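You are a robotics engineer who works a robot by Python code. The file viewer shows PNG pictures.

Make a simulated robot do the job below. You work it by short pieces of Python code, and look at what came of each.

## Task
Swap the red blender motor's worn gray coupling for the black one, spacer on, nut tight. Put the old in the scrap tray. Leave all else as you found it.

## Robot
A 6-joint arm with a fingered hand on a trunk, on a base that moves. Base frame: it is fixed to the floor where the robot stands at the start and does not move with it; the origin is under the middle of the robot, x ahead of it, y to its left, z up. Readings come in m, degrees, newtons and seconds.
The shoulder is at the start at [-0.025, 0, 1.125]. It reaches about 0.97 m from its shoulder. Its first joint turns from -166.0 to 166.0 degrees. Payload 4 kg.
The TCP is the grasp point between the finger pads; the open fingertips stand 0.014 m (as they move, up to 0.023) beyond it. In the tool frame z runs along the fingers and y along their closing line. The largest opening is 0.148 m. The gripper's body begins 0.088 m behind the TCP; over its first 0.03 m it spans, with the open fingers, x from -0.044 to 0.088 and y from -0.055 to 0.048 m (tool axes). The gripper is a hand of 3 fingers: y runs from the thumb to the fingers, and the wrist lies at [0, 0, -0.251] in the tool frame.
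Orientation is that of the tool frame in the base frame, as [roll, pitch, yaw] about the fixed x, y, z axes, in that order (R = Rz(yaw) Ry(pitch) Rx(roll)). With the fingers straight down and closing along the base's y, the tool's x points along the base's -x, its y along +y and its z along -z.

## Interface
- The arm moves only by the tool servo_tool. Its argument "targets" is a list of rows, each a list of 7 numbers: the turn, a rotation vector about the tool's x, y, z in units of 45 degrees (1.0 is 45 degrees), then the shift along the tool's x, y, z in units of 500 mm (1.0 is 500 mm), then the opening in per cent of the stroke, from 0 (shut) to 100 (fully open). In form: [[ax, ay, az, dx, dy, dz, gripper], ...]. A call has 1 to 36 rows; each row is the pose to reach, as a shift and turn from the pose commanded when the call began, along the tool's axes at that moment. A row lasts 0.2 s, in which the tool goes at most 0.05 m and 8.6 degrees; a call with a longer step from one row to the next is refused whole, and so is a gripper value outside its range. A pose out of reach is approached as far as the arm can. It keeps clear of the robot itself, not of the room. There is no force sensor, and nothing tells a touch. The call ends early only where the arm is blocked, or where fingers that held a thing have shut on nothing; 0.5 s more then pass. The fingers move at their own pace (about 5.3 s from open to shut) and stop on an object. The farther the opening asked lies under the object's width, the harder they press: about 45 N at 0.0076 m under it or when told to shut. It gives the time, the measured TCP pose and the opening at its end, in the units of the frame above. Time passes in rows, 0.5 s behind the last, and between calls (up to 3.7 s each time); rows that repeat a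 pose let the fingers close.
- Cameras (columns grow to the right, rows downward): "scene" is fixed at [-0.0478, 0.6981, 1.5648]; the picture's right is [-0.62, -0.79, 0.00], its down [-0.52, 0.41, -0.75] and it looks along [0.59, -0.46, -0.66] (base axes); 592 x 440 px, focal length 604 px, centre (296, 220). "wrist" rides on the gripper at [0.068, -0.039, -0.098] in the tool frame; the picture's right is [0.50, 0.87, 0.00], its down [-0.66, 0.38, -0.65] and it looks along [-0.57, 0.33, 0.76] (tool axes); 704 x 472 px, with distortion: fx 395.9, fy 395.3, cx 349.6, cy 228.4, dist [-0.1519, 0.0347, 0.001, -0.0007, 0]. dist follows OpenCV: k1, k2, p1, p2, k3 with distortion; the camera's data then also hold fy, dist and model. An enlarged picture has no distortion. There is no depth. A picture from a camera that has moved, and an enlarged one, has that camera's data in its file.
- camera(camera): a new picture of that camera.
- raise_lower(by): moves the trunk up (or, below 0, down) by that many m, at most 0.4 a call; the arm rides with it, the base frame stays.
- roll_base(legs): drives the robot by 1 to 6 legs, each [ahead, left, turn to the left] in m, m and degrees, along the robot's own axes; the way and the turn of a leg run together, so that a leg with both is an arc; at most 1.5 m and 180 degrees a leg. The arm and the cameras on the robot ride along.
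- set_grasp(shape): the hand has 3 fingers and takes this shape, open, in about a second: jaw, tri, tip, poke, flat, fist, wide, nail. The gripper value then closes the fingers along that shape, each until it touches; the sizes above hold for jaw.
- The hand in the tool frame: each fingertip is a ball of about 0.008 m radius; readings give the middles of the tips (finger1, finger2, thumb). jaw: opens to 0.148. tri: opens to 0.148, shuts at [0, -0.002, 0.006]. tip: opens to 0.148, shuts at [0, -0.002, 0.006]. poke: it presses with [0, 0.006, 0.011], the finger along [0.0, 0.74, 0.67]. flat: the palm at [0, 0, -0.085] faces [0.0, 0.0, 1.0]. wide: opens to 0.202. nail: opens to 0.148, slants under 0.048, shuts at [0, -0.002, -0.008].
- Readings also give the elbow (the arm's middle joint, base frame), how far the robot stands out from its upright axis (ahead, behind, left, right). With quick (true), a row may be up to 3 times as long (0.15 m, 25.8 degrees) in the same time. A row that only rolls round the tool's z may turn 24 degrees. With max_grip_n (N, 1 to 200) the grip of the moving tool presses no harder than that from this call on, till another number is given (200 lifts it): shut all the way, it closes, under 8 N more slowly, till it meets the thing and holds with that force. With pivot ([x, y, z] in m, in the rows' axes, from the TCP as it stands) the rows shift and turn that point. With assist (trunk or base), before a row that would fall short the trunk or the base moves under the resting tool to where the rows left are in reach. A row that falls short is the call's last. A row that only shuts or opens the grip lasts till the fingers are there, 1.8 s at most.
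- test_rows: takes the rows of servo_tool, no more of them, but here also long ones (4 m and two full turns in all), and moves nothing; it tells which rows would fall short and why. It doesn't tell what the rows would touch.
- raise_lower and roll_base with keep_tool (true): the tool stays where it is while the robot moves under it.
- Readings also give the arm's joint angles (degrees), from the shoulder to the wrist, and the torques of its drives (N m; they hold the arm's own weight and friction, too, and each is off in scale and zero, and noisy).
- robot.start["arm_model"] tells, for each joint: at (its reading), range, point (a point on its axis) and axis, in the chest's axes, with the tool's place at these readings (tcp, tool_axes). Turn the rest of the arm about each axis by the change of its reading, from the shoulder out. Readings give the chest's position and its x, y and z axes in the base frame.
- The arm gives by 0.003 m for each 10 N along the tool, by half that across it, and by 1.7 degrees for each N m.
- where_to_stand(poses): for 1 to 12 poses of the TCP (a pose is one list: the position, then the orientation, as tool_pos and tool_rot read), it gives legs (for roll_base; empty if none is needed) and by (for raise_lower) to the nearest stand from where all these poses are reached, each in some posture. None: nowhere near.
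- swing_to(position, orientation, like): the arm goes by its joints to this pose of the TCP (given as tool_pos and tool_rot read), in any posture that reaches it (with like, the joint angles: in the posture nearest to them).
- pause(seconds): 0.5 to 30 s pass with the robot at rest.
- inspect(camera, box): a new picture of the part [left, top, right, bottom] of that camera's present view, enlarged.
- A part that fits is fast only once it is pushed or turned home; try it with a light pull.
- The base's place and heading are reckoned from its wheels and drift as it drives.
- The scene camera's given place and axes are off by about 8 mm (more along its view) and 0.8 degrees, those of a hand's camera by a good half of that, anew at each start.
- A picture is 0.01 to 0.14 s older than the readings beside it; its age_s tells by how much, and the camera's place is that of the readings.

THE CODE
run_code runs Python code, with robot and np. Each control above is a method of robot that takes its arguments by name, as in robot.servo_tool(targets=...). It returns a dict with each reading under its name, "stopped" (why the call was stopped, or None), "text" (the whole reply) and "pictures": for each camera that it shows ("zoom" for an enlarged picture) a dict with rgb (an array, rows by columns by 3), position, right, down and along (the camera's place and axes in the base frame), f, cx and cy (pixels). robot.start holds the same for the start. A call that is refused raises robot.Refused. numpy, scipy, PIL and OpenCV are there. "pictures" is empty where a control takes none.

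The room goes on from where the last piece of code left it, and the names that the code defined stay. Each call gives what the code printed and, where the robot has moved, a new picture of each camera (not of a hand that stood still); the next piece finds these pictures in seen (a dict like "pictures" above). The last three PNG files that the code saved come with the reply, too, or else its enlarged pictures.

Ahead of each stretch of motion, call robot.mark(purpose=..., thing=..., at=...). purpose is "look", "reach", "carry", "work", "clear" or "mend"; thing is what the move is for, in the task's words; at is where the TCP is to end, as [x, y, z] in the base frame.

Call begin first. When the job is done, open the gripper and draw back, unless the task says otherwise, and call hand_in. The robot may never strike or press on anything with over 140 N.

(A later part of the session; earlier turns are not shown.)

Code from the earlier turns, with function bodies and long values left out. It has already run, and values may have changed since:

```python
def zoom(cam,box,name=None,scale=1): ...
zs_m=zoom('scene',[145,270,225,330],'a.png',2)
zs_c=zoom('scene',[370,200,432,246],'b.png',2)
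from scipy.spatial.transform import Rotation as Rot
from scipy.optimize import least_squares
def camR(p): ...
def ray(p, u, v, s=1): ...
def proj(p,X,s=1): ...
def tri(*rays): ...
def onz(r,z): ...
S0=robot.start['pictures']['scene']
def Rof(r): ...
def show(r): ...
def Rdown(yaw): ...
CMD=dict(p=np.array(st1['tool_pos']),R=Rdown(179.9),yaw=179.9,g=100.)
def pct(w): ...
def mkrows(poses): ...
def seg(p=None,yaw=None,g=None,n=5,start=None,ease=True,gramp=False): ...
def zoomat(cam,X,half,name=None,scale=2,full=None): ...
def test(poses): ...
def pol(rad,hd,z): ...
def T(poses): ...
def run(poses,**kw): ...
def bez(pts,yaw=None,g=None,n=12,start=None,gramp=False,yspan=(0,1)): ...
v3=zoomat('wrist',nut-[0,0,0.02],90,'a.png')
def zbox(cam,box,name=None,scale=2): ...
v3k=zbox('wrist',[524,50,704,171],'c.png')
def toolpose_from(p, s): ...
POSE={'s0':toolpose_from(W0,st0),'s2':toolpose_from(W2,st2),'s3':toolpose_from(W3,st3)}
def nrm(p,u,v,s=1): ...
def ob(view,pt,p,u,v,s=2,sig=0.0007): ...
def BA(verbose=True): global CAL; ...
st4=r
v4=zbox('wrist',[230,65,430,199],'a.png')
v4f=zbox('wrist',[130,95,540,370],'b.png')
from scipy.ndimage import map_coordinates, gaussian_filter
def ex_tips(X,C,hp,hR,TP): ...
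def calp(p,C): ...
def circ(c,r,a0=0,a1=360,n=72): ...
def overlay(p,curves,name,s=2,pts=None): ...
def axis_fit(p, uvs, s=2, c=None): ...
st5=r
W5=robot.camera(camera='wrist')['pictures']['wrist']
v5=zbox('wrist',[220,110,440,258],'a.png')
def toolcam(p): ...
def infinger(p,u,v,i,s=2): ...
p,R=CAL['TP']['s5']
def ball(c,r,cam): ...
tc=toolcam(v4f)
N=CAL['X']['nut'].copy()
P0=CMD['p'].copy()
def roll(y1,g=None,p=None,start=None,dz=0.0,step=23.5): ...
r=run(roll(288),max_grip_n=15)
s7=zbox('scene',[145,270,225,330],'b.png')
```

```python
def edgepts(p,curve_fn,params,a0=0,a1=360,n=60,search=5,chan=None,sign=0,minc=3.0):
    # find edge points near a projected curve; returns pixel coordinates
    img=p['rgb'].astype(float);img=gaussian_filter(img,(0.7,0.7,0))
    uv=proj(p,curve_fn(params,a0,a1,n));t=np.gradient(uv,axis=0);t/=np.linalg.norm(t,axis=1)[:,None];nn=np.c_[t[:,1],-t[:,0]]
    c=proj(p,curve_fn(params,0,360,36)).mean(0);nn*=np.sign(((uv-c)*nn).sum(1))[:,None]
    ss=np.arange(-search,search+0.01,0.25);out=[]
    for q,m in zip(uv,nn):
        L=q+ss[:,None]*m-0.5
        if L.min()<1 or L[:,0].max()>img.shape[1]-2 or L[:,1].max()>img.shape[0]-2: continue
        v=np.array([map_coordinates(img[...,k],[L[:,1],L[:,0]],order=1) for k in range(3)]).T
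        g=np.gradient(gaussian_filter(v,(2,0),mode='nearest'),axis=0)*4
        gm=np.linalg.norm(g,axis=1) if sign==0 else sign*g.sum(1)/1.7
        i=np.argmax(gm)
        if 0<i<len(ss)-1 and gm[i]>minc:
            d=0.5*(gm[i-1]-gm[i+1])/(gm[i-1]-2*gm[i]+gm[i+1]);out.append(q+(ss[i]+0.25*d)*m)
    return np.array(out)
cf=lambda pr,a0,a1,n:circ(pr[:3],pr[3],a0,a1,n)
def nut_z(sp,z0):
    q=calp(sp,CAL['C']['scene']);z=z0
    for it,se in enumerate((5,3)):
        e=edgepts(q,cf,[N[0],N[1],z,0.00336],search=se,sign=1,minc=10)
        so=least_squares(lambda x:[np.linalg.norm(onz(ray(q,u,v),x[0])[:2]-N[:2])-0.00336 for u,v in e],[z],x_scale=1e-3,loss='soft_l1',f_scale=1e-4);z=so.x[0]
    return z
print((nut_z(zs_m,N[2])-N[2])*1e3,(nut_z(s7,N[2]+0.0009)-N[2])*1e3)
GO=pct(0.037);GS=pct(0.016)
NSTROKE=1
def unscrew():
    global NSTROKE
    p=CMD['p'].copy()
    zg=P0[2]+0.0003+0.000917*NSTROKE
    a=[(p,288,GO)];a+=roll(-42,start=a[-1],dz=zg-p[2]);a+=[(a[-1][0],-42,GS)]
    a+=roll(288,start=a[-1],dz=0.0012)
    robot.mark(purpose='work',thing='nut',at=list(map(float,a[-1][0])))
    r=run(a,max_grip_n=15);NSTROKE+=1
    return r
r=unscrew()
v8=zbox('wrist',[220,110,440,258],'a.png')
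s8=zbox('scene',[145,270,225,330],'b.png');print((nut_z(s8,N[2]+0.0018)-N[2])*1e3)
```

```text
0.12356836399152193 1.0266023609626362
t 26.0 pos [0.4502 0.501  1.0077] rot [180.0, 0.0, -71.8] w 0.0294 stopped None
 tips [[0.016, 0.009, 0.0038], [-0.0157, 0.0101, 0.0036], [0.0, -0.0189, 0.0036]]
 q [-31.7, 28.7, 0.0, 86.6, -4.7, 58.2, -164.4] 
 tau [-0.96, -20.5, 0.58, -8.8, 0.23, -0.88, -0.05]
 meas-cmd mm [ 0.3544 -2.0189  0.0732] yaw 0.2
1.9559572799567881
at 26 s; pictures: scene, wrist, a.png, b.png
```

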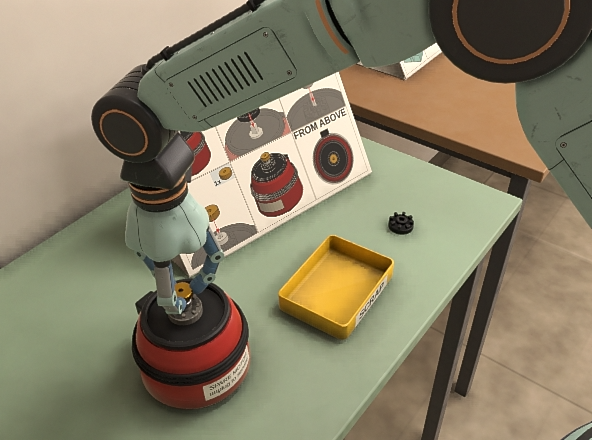

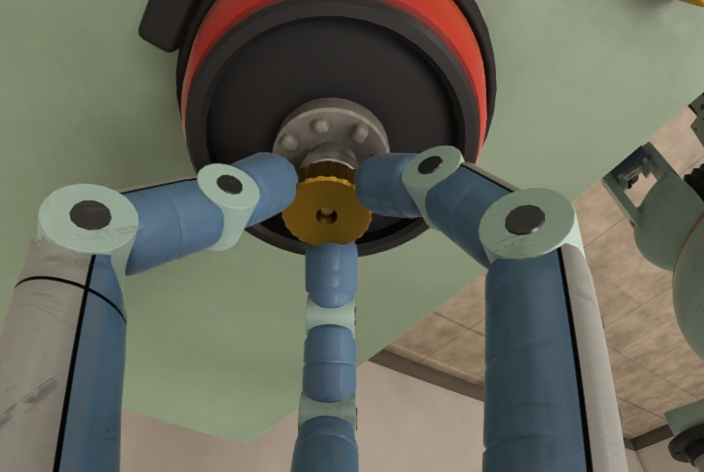

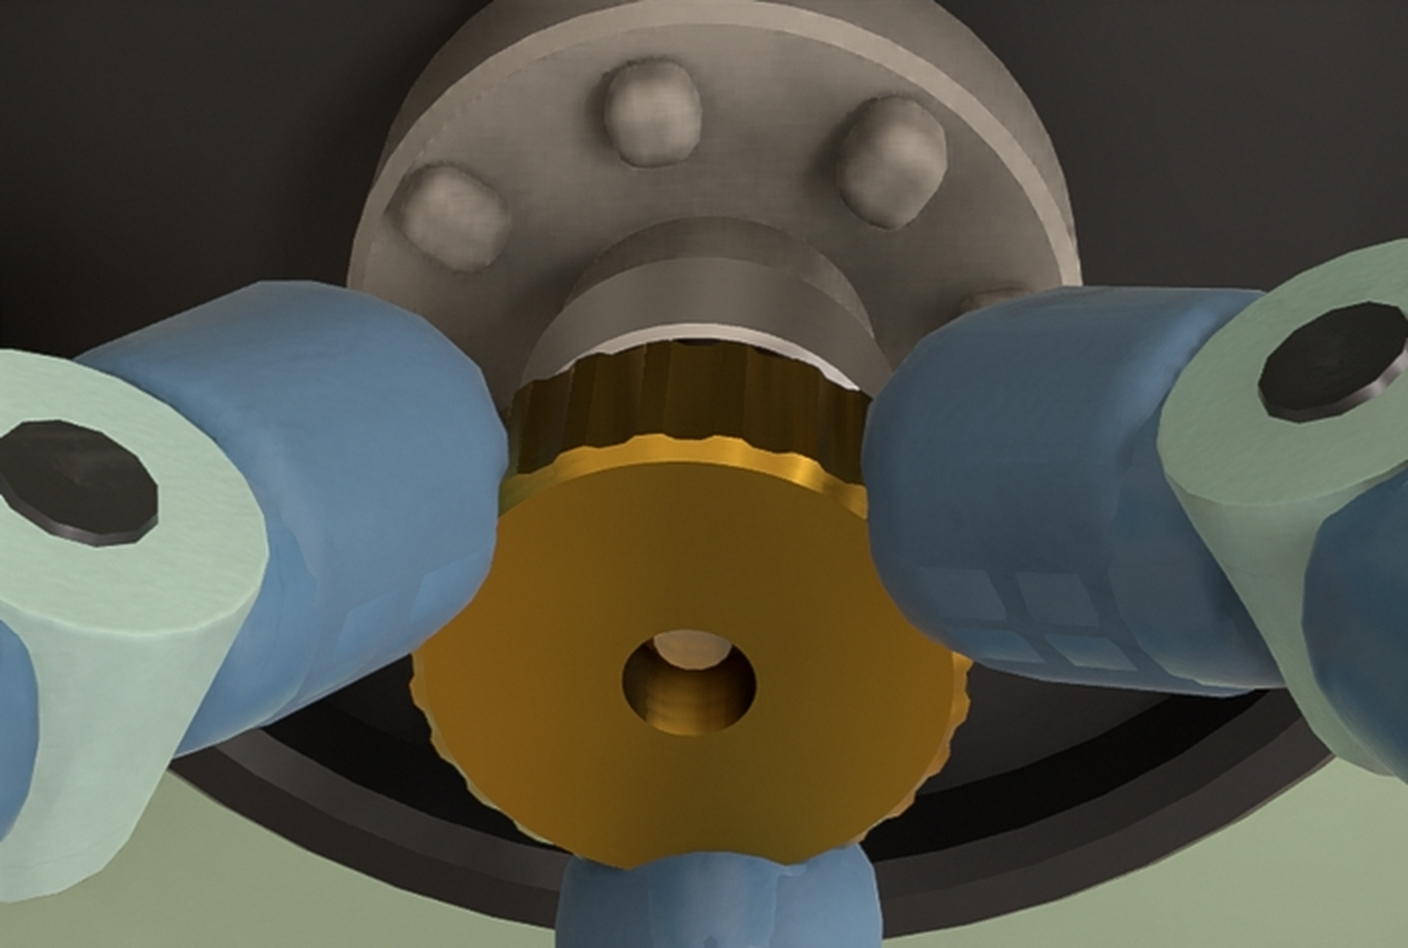

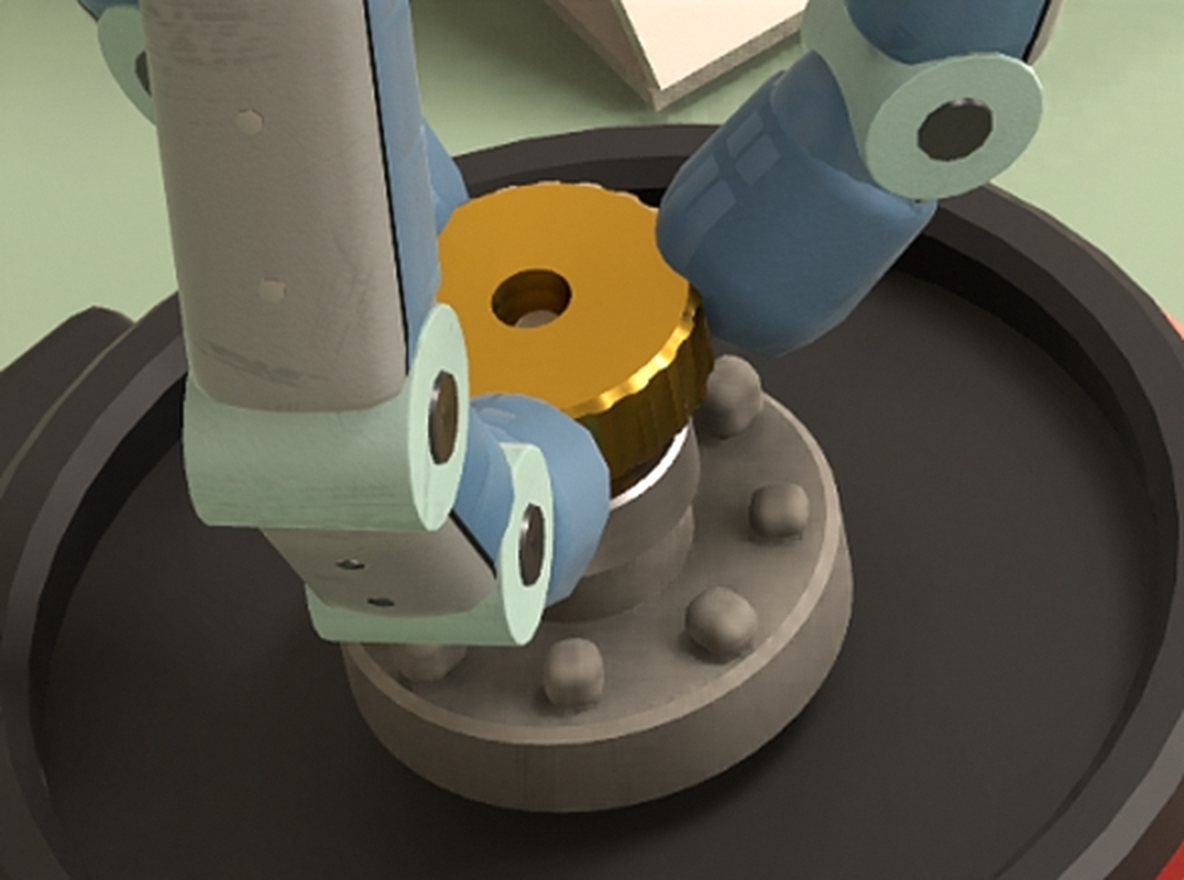

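```python
zprev=nut_z(s8,N[2]+0.0018)
def loop(nmax):
    global zprev,s9,v9
    for k in range(nmax):
        r=unscrew()
        s9=zbox('scene',[145,265,225,325],'b.png');v9=zbox('wrist',[220,110,440,258],'a.png')
        try: z=nut_z(s9,zprev+0.00092)
        except Exception as e: print(e);break
        d=(z-zprev)*1e3;zprev=z;print('STROKE',NSTROKE,'rise',d,'total',(z-N[2])*1e3)
        if abs(d-0.917)>0.12 or r['stopped']: break
loop(3)
```

```text
t 34.4 pos [0.4499 0.5015 1.0092] rot [179.8, -0.1, -71.8] w 0.0285 stopped None
 tips [[0.016, 0.009, 0.0038], [-0.0164, 0.0088, 0.0039], [0.0003, -0.0205, 0.0033]]
 q [-31.8, 28.7, 0.0, 86.5, -4.7, 58.6, -164.2] 
 tau [-0.87, -20.28, 0.57, -7.78, 0.13, -0.37, -0.03]
 meas-cmd mm [ 0.0544 -1.5189  0.6562] yaw 0.2
STROKE 3 rise 0.9220013674309246 total 2.877958647387713
t 42.9 pos [0.4494 0.5013 1.0097] rot [-179.8, 0.1, -72.2] w 0.0223 stopped None
 tips [[0.0163, 0.0091, 0.0054], [-0.0154, 0.01, 0.0054], [0.0001, -0.0197, 0.0056]]
 q [-31.7, 28.5, 0.0, 86.6, -4.7, 58.4, -164.0] 
 tau [-0.96, -18.94, 0.45, -7.26, -0.02, 0.06, -0.04]
 meas-cmd mm [-0.4456 -1.7189  0.2392] yaw -0.2
STROKE 4 rise 0.9150910143136404 total 3.793049661701353
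t 51.4 pos [0.4486 0.5025 1.0117] rot [-179.9, -0.1, -72.2] w 0.0231 stopped None
 tips [[0.0149, 0.0086, 0.0052], [-0.0162, 0.0096, 0.0058], [0.0003, -0.0189, 0.0049]]
 q [-31.8, 28.4, 0.0, 86.5, -4.9, 58.7, -163.8] 
 tau [-0.26, -18.4, 0.58, -7.21, 0.1, -0.04, -0.01]
 meas-cmd mm [-1.2456 -0.5189  1.3222] yaw -0.2
STROKE 5 rise 2.7023006770230396 total 6.495350338724393
at 51 s; pictures: scene, wrist, b.png, a.png
```

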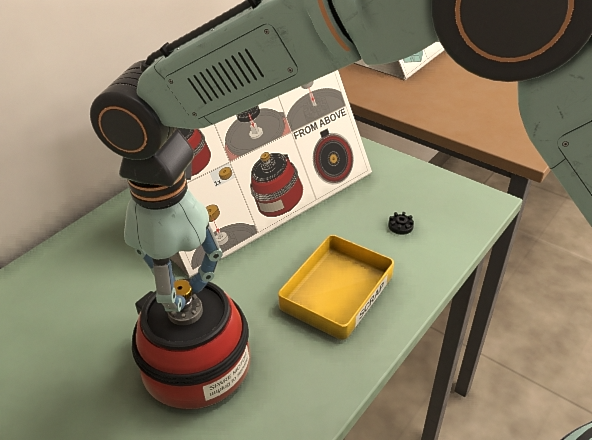

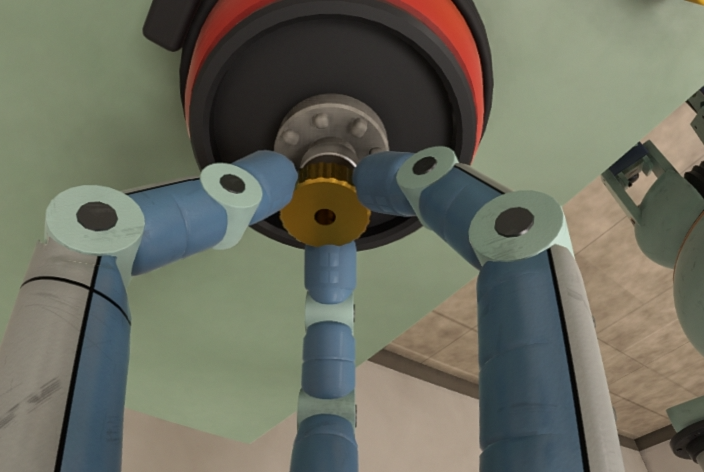

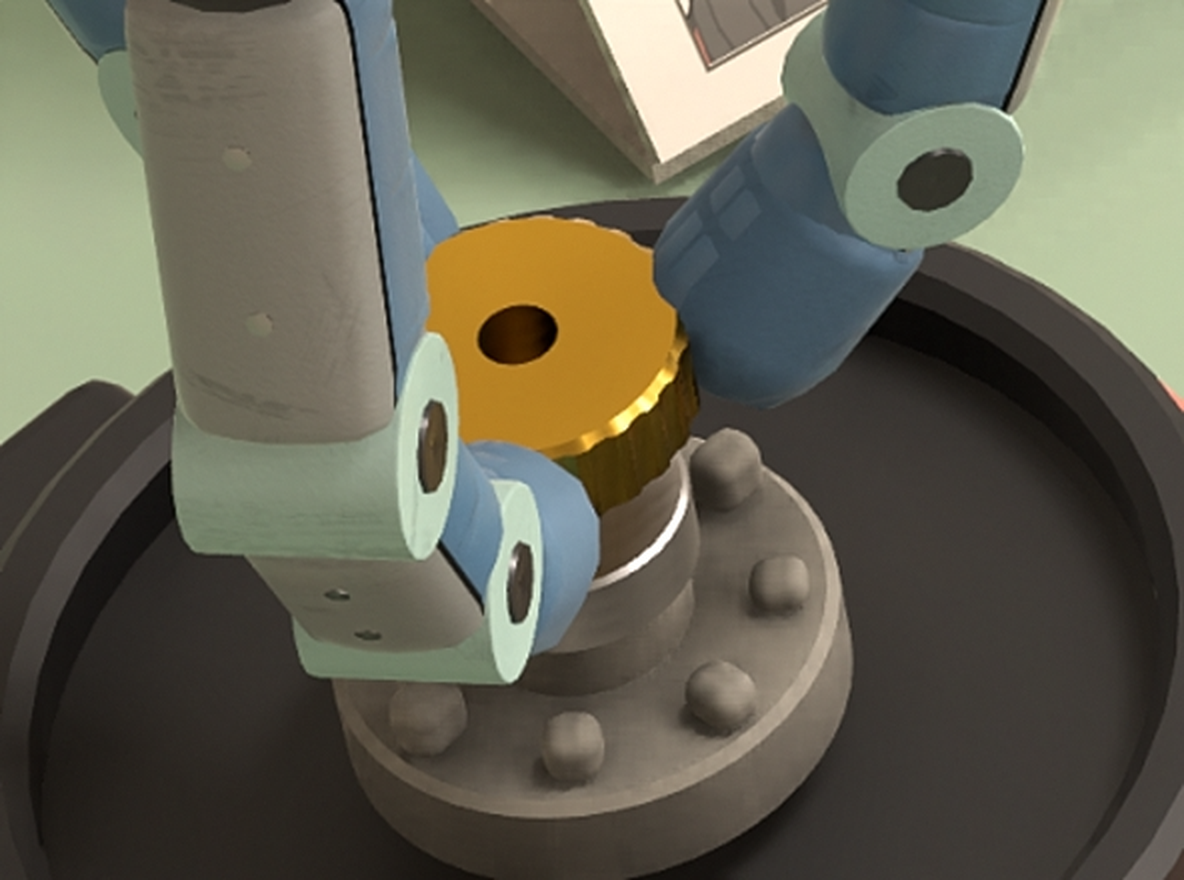

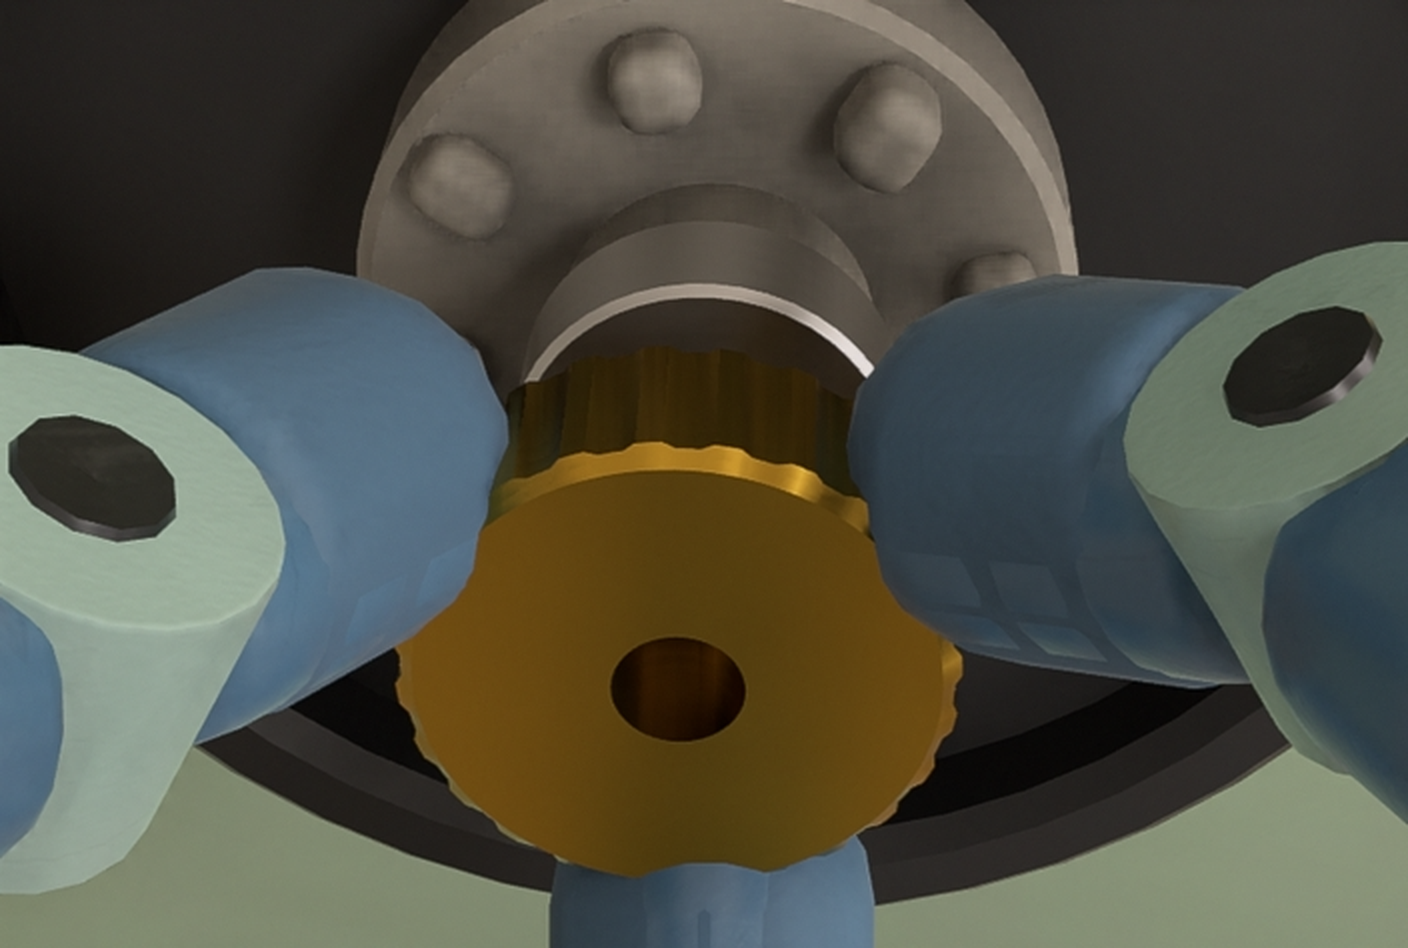

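```python
v_nutfree=v9;P_free=CMD['p'].copy()
robot.mark(purpose='carry',thing='nut',at=list(map(float,P_free+[0,0,0.025])))
r=run([(P_free+[0,0,d],288,GS) for d in (0.002,0.006,0.012,0.019,0.025)])
st10=r;W10=robot.camera(camera='wrist')['pictures']['wrist']
v10=zbox('wrist',[200,80,460,254],'a.png');s10=zbox('scene',[135,255,235,329],'b.png')
SC=calp(S0,CAL['C']['scene']);zt=0.853
for n,(u,v) in dict(edge1=(672,878),edge2=(868,635)).items(): print(n,onz(ray(SC,u,v,2),zt))
TR=np.array([onz(ray(SC,u,v,2),zt+0.03) for (u,v) in [(557,585),(665,468),(790,520),(692,655)]]);print(TR,TR.mean(0))
print(proj(SC,np.array([[0.44,0.65,zt],[0.50,0.65,zt],[0.31,0.42,zt],[0.30,0.49,zt],[0.38,0.64,zt]])))
```

```text
t 52.8 pos [0.4513 0.5027 1.0352] rot [-179.9, -0.1, -72.4] w 0.0227 stopped None
 tips [[0.0149, 0.0086, 0.0052], [-0.0168, 0.0091, 0.0062], [-0.0005, -0.0194, 0.0058]]
 q [-32.0, 27.0, 0.0, 84.6, -4.7, 62.0, -163.7] 
 tau [-0.96, -18.22, 0.5, -7.48, 0.1, 0.0, -0.04]
 meas-cmd mm [ 1.4544 -0.3189 -0.1778] yaw -0.4
edge1 [0.2428 0.4235 0.853 ]
edge2 [0.2979 0.1801 0.853 ]
[[0.4633 0.3458 0.883 ]
 [0.5103 0.1974 0.883 ]
 [0.4013 0.1613 0.883 ]
 [0.3497 0.3119 0.883 ]] [0.4312 0.2541 0.883 ]
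[[101.1802 431.1315]
 [ 81.9936 399.138 ]
 [304.5513 400.8995]
 [266.5343 437.0676]
 [129.6804 461.312 ]]
at 53 s; pictures: scene, wrist, a.png, b.png
```

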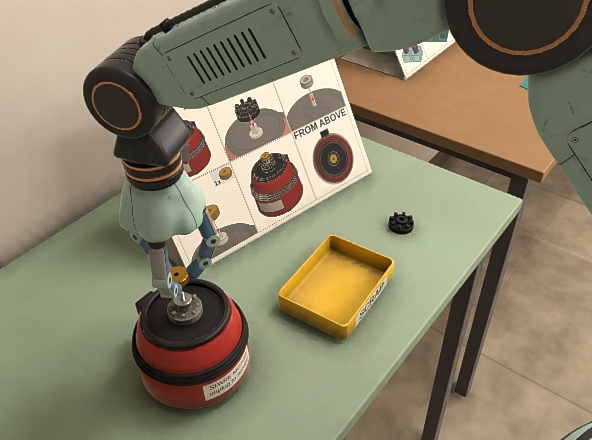

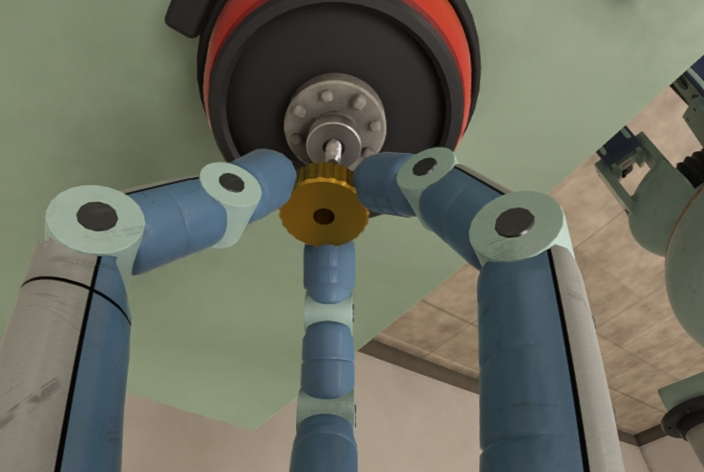

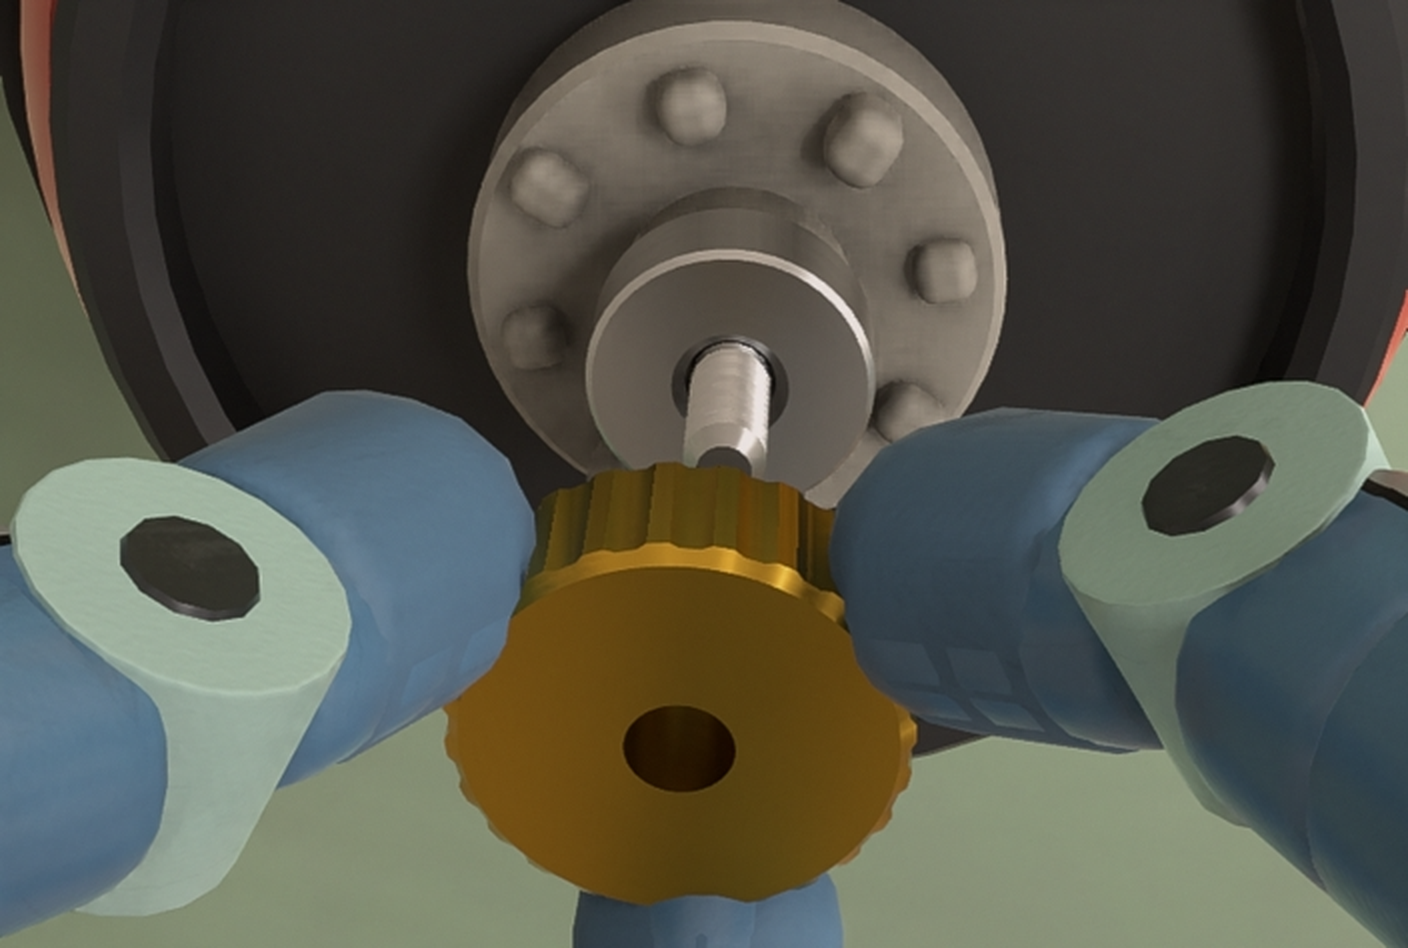

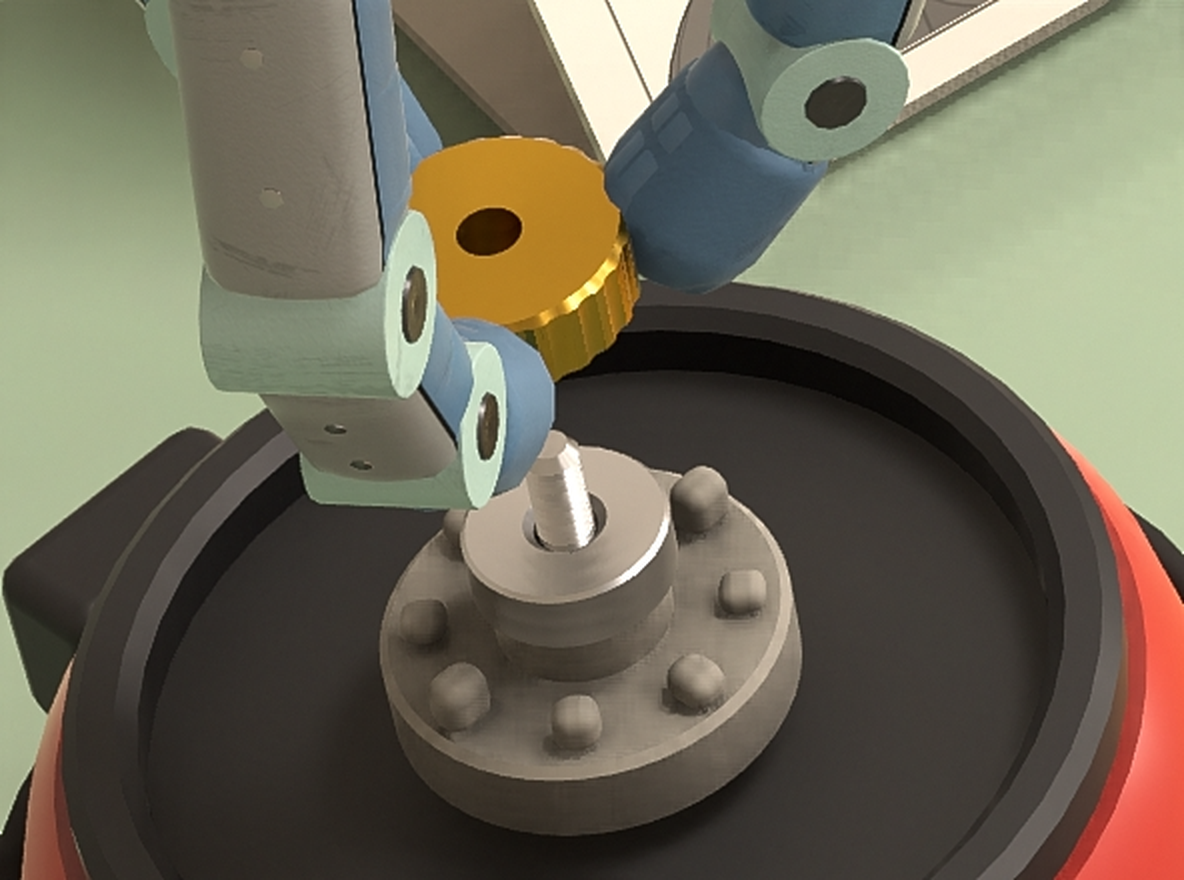

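```python
PN=np.array([0.292,0.447,0.885])
robot.mark(purpose='carry',thing='nut',at=list(map(float,PN)))
r=run(bez([[0.36,0.47,1.045],[0.292,0.447,1.04],PN],235,None,n=13))
st11=r;W11=robot.camera(camera='wrist')['pictures']['wrist']
v11=zbox('wrist',[220,110,440,258],'a.png')
u,v=proj(SC,PN)[0];s11=zbox('scene',[int(u-50),int(v-37),int(u+50),int(v+37)],'b.png')
```

```text
t 55.8 pos [0.2906 0.4463 0.8839] rot [179.8, -0.1, -125.5] w 0.0233 stopped None
 tips [[0.0149, 0.0086, 0.0052], [-0.0152, 0.0101, 0.0058], [-0.0005, -0.0194, 0.0058]]
 q [-35.6, 23.3, 0.0, 125.5, -10.1, 25.6, -100.2] 
 tau [-0.39, -15.26, 0.43, -4.42, 0.09, -0.08, -0.09]
 meas-cmd mm [-1.4 -0.7 -1.1] yaw -0.5
Traceback (most recent call last):
  File "code26", line 7, in <module>
    u,v=proj(SC,PN)[0];s11=zbox('scene',[int(u-50),int(v-37),int(u+50),int(v+37)],'b.png')
                           ~~~~^^^^^^^^^^^^^^^^^^^^^^^^^^^^^^^^^^^^^^^^^^^^^^^^^^^^^^^^^^^
  File "code14", line 4, in zbox
    p=zoom(cam,box,name,scale); p['cmd']=dict(CMD); p['state']={k:v for k,v in last.items() if k!='pictures'}; return p
  File "code2", line 3, in zoom
    r=robot.inspect(camera=cam,box=box); p=r['pictures']['zoom']
Refused: 445 is not a number from 0 to 440
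at 56 s; pictures: scene, wrist, a.png
```

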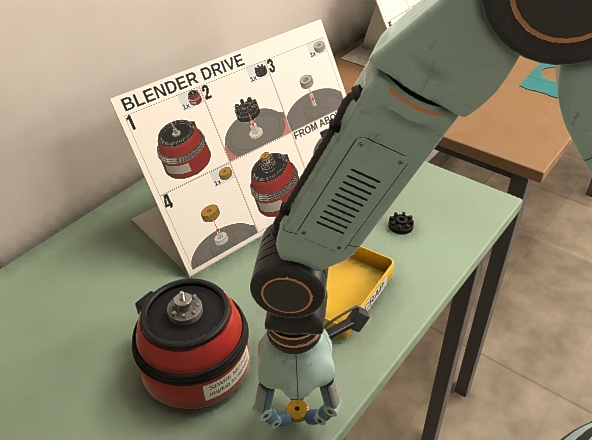

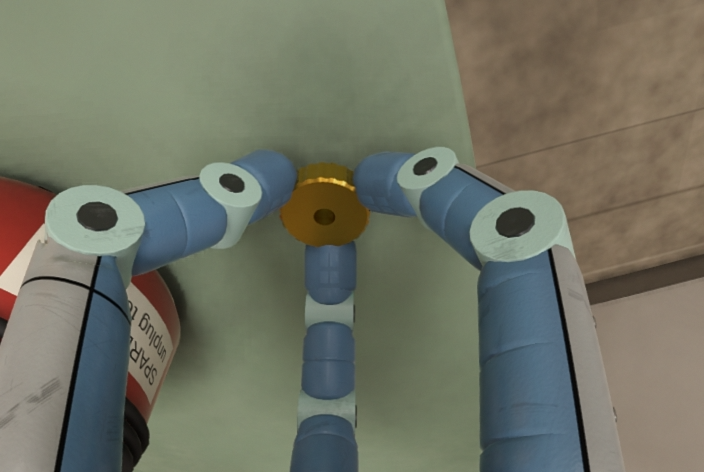

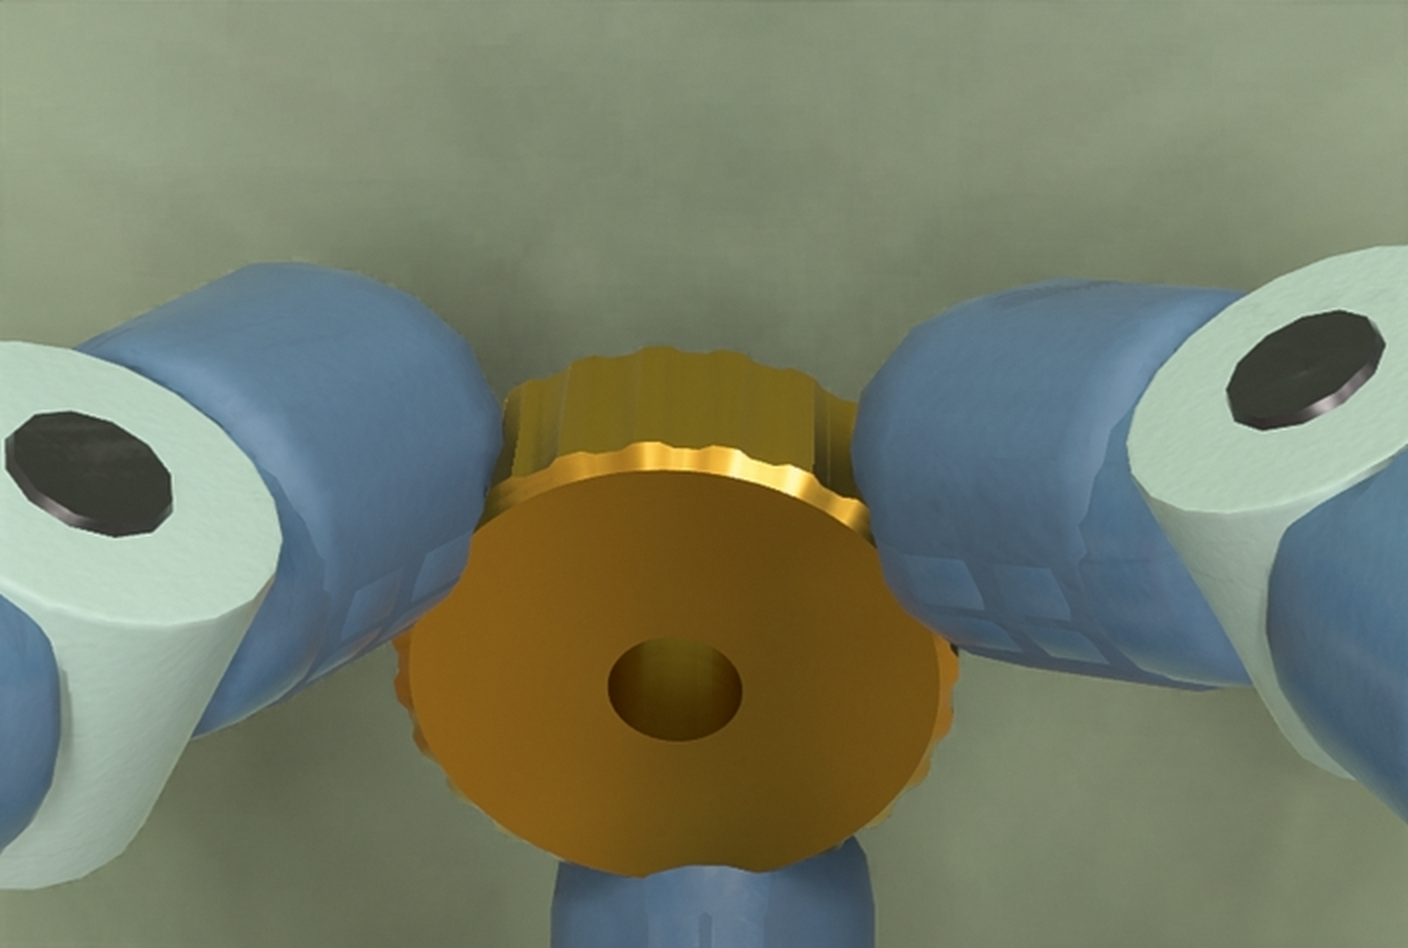

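```python
s11=zbox('scene',[190,340,380,440],'a.png')
v11m=zbox('wrist',[60,270,300,431],'b.png')
s11m=zbox('scene',[145,270,225,330],'c.png')
v11e=zbox('wrist',[340,0,600,174])
s11n=zbox('scene',[258,378,338,438])
s11l=zbox('scene',[185,345,275,412])
```

```text
at 56 s; pictures: a.png, b.png, c.png
```

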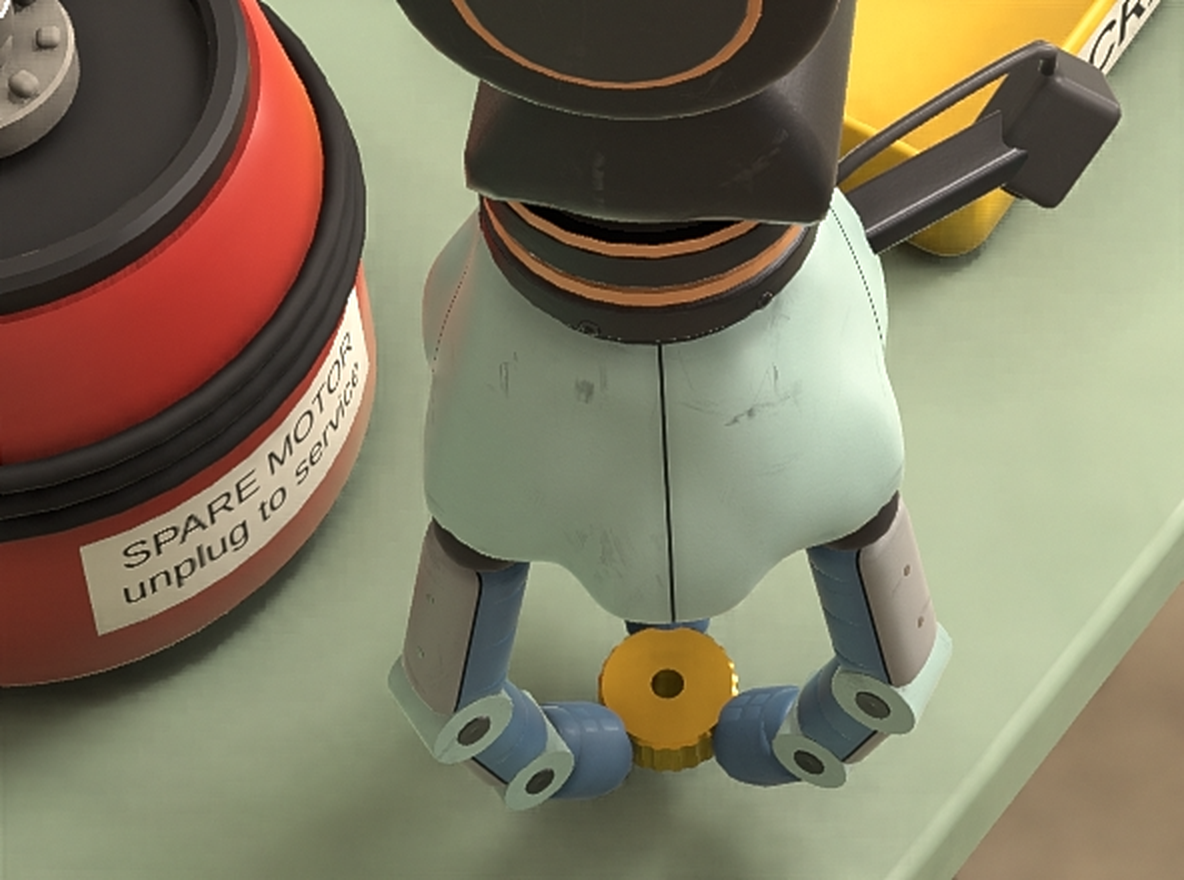

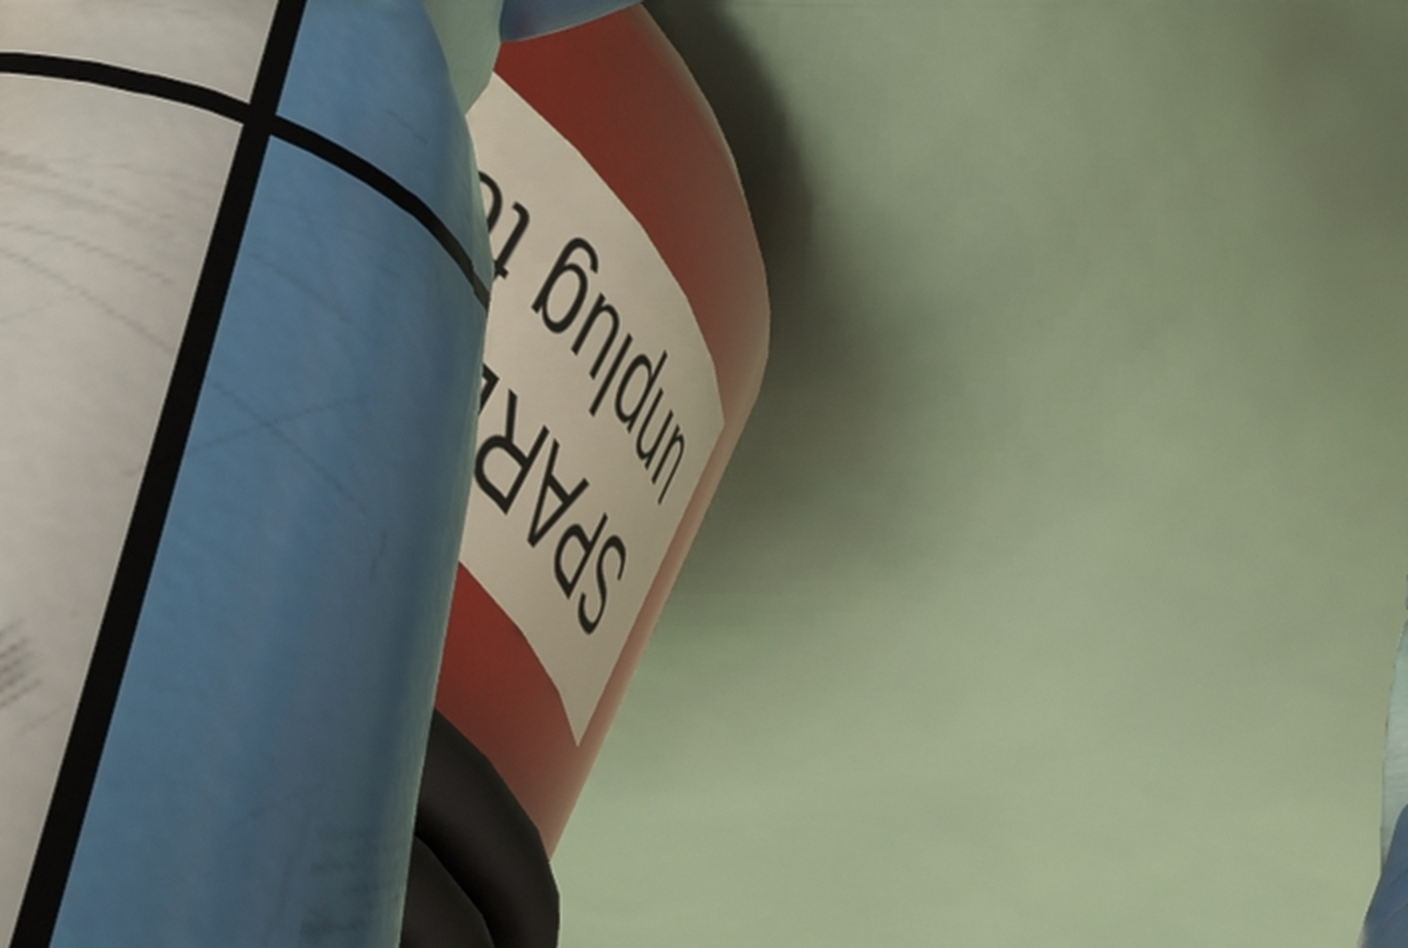

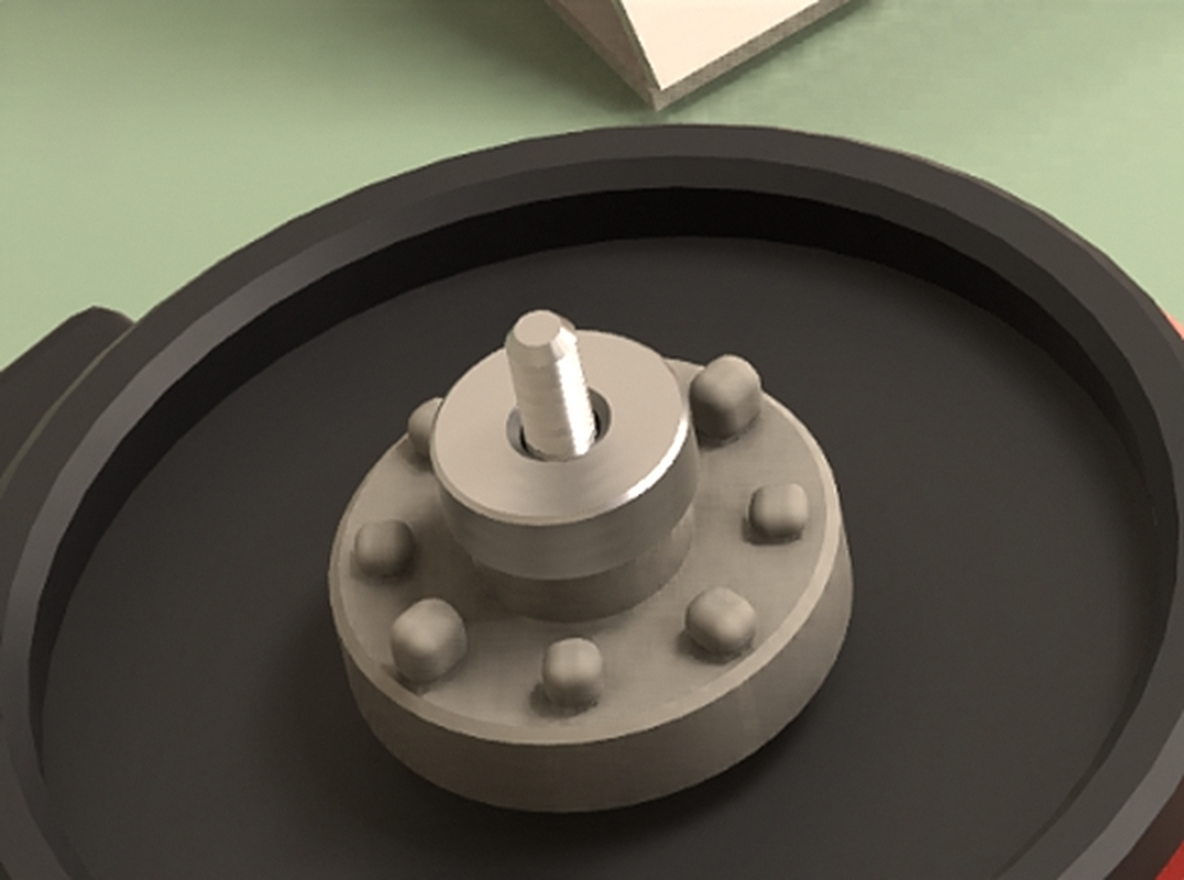

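```python
POSE['s10']=toolpose_from(W10,st10);POSE['s11']=toolpose_from(W11,st11)
ob('s10','n10',v10,679,748.5);ob('scene','n10',s10,489,231,sig=0.0003)
ob('s11','n11',v11,675.5,689.5);ob('scene','n11',s11,668,683.5,sig=0.0004)
ob('s11','lab1',v11m,724,425);ob('scene','lab1',s11,99,635,sig=0.0004)
ob('s11','lab2',v11m,578,746);ob('scene','lab2',s11,80,547,sig=0.0004)
ob('scene','card0',zs_m,657,111,sig=0.0003);ob('s3','card0',v3k,241,376)
ob('s10','sp',v10,730,383,sig=0.001);ob('scene','sp',s11m,559,421,sig=0.0004)
RN=0.01325
FACE=[('s4','nut',v4,[(697,489),(933,710),(455,705),(694,908)]),('s3','nut',v3,[(893,239),(1098,445),(678,450),(880,657)]),
      ('s11','n11',v11,[(410,690),(939,690)]),('s10','n10',v10,[(459,745),(899,745)]),('s5','nut',v5,[(440,690),(964,690),(705,456)])]
FACE=[(v,k,[np.r_[nrm(p,a,b,2),1] for a,b in uv]) for v,k,p,uv in FACE]
def ex_face(X,C,hp,hR,TP):
    rs=[]
    for v,k,ds in FACE:
        rs.append(np.mean([np.linalg.norm(onz((C[v][0],C[v][1]@d),X[k][2])-X[k]) for d in ds]))
    global RN;RN=np.mean(rs)
    out=list((np.array(rs)-RN)/0.00004)
    out+=list((X['lab1']-X['lab2'])[:2]/0.001)+list((X['sp']-X['shaft'])[:2]/0.0002)
    return out
EXTRA=[ex_tips,ex_face]
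BA();print(RN)
for k,pt in (('s10','n10'),('s11','n11')):
    p,R=CAL['TP'][k];print('nut in tool',R.T@(CAL['X'][pt]-p)*1e3)
for k,v in (('s3',v3),('s4',v4),('s5',v5),('s10',v10),('s11',v11)): print(k,(CAL['TP'][k][0]-v['cmd']['p'])*1e3,Rot.from_matrix(CAL['TP'][k][1]@v['cmd']['R'].T).as_rotvec(degrees=True))
q=calp(v11,CAL['C']['s11']);print('nut bottom',axis_fit(q,[(520,382),(665,347),(745,351),(858,402)],c=CAL['X']['n11']))
for z in (-0.009,-0.010,-0.011): print(z,np.linalg.norm((onz(ray(q,665,347,2),CAL['X']['n11'][2]+z)-CAL['X']['n11'])[:2]))
q=calp(zs_c,CAL['C']['scene']);print('black bottom',axis_fit(q,[(352,520),(420,618),(600,668),(760,630),(830,550)],c=CAL['X']['bc']))
```

```text
cost 47.16041557694645 dof 57 max 3.214243751912127
HE dp [2.3233 6.6999 1.6335] [0.5317 0.4733 1.3193] dR [ 0.384  -0.1528 -0.1271] [0.1421 0.1163 0.1293]
scene [ 5.715  -0.2129 -2.9315] [ 0.6455 -0.5299  0.884 ] tip [ 1.6552 -2.1701]
arrow [0.6261 0.3464 0.8894] [2.3413 1.2374 2.2082]
bc [0.4737 0.0695 0.8696] [1.3826 1.897  1.9055]
card [0.6029 0.4213 0.8554] [1.3207 0.8672 1.9105]
card0 [0.6066 0.4209 0.8489] [1.4842 1.0074 2.2478]
cardb [0.7898 0.4311 0.8566] [9.0509 2.4079 5.2064]
cardi [0.6066 0.4124 0.8618] [1.343  0.9017 1.8942]
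four [0.6235 0.4433 0.9861] [16.6417  2.2991  6.9134]
lab1 [0.3793 0.5278 0.8758] [0.519  0.4867 1.3285]
lab2 [0.3806 0.5274 0.9056] [0.5257 0.4672 1.2995]
n10 [0.4512 0.5031 1.0358] [0.4344 0.3899 1.1641]
n11 [0.2918 0.4462 0.8837] [0.5388 0.5104 1.268 ]
nut [0.4504 0.5018 1.0053] [0.3627 0.3376 1.1722]
shaft [0.4503 0.5017 1.0035] [0.3595 0.3359 1.1761]
sp [0.4504 0.5017 0.9915] [0.3807 0.3535 1.225 ]
0.01325641452399085
nut in tool [-1.2995 -0.9009  0.1985]
nut in tool [-0.9454 -0.8317 -0.3915]
s3 [ 2.0447 -0.1754  0.5343] [ 0.018   0.3913 -0.1931]
s4 [ 0.2537 -1.778   1.0074] [-0.2728 -0.0466 -0.3945]
s5 [ 0.596  -1.2396  0.1218] [-0.2104 -0.142  -0.0958]
s10 [ 0.9261 -1.467   0.5995] [-0.0688 -0.0775 -0.4047]
s11 [-1.4244 -1.0659 -1.7044] [-0.0215  0.2369 -0.3996]
nut bottom (np.float64(14.626154074286136), np.float64(-8.70777960661906), np.float64(0.11229233394293055))
-0.009 0.0143485426947204
-0.01 0.01375281871456598
-0.011 0.013157751243153172
black bottom (np.float64(22.0634782443323), np.float64(-17.469836066895894), np.float64(0.5883681389177269))
at 56 s; pictures: none, as the robot has not moved
```

```python
PN=np.array([0.292,0.447,0.866])
robot.mark(purpose='carry',thing='nut',at=list(map(float,PN)))
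r=run([(PN+[0,0,d],235,GS) for d in (0.012,0.006,0.002,0)])
v12=zbox('wrist',[220,110,440,258],'a.png');s12=zbox('scene',[258,378,338,438],'b.png')
```

```text
t 56.9 pos [0.2936 0.4462 0.8663] rot [179.9, -0.2, -125.2] w 0.0233 stopped None
 tips [[0.0149, 0.0086, 0.0052], [-0.0152, 0.0101, 0.0058], [-0.0005, -0.0194, 0.0058]]
 q [-35.3, 26.0, 0.0, 125.2, -11.0, 23.1, -99.6] 
 tau [-0.31, -15.58, 0.41, -4.12, 0.04, -0.04, 0.02]
 meas-cmd mm [ 1.6 -0.8  0.3] yaw -0.2
at 57 s; pictures: scene, wrist, a.png, b.png
```

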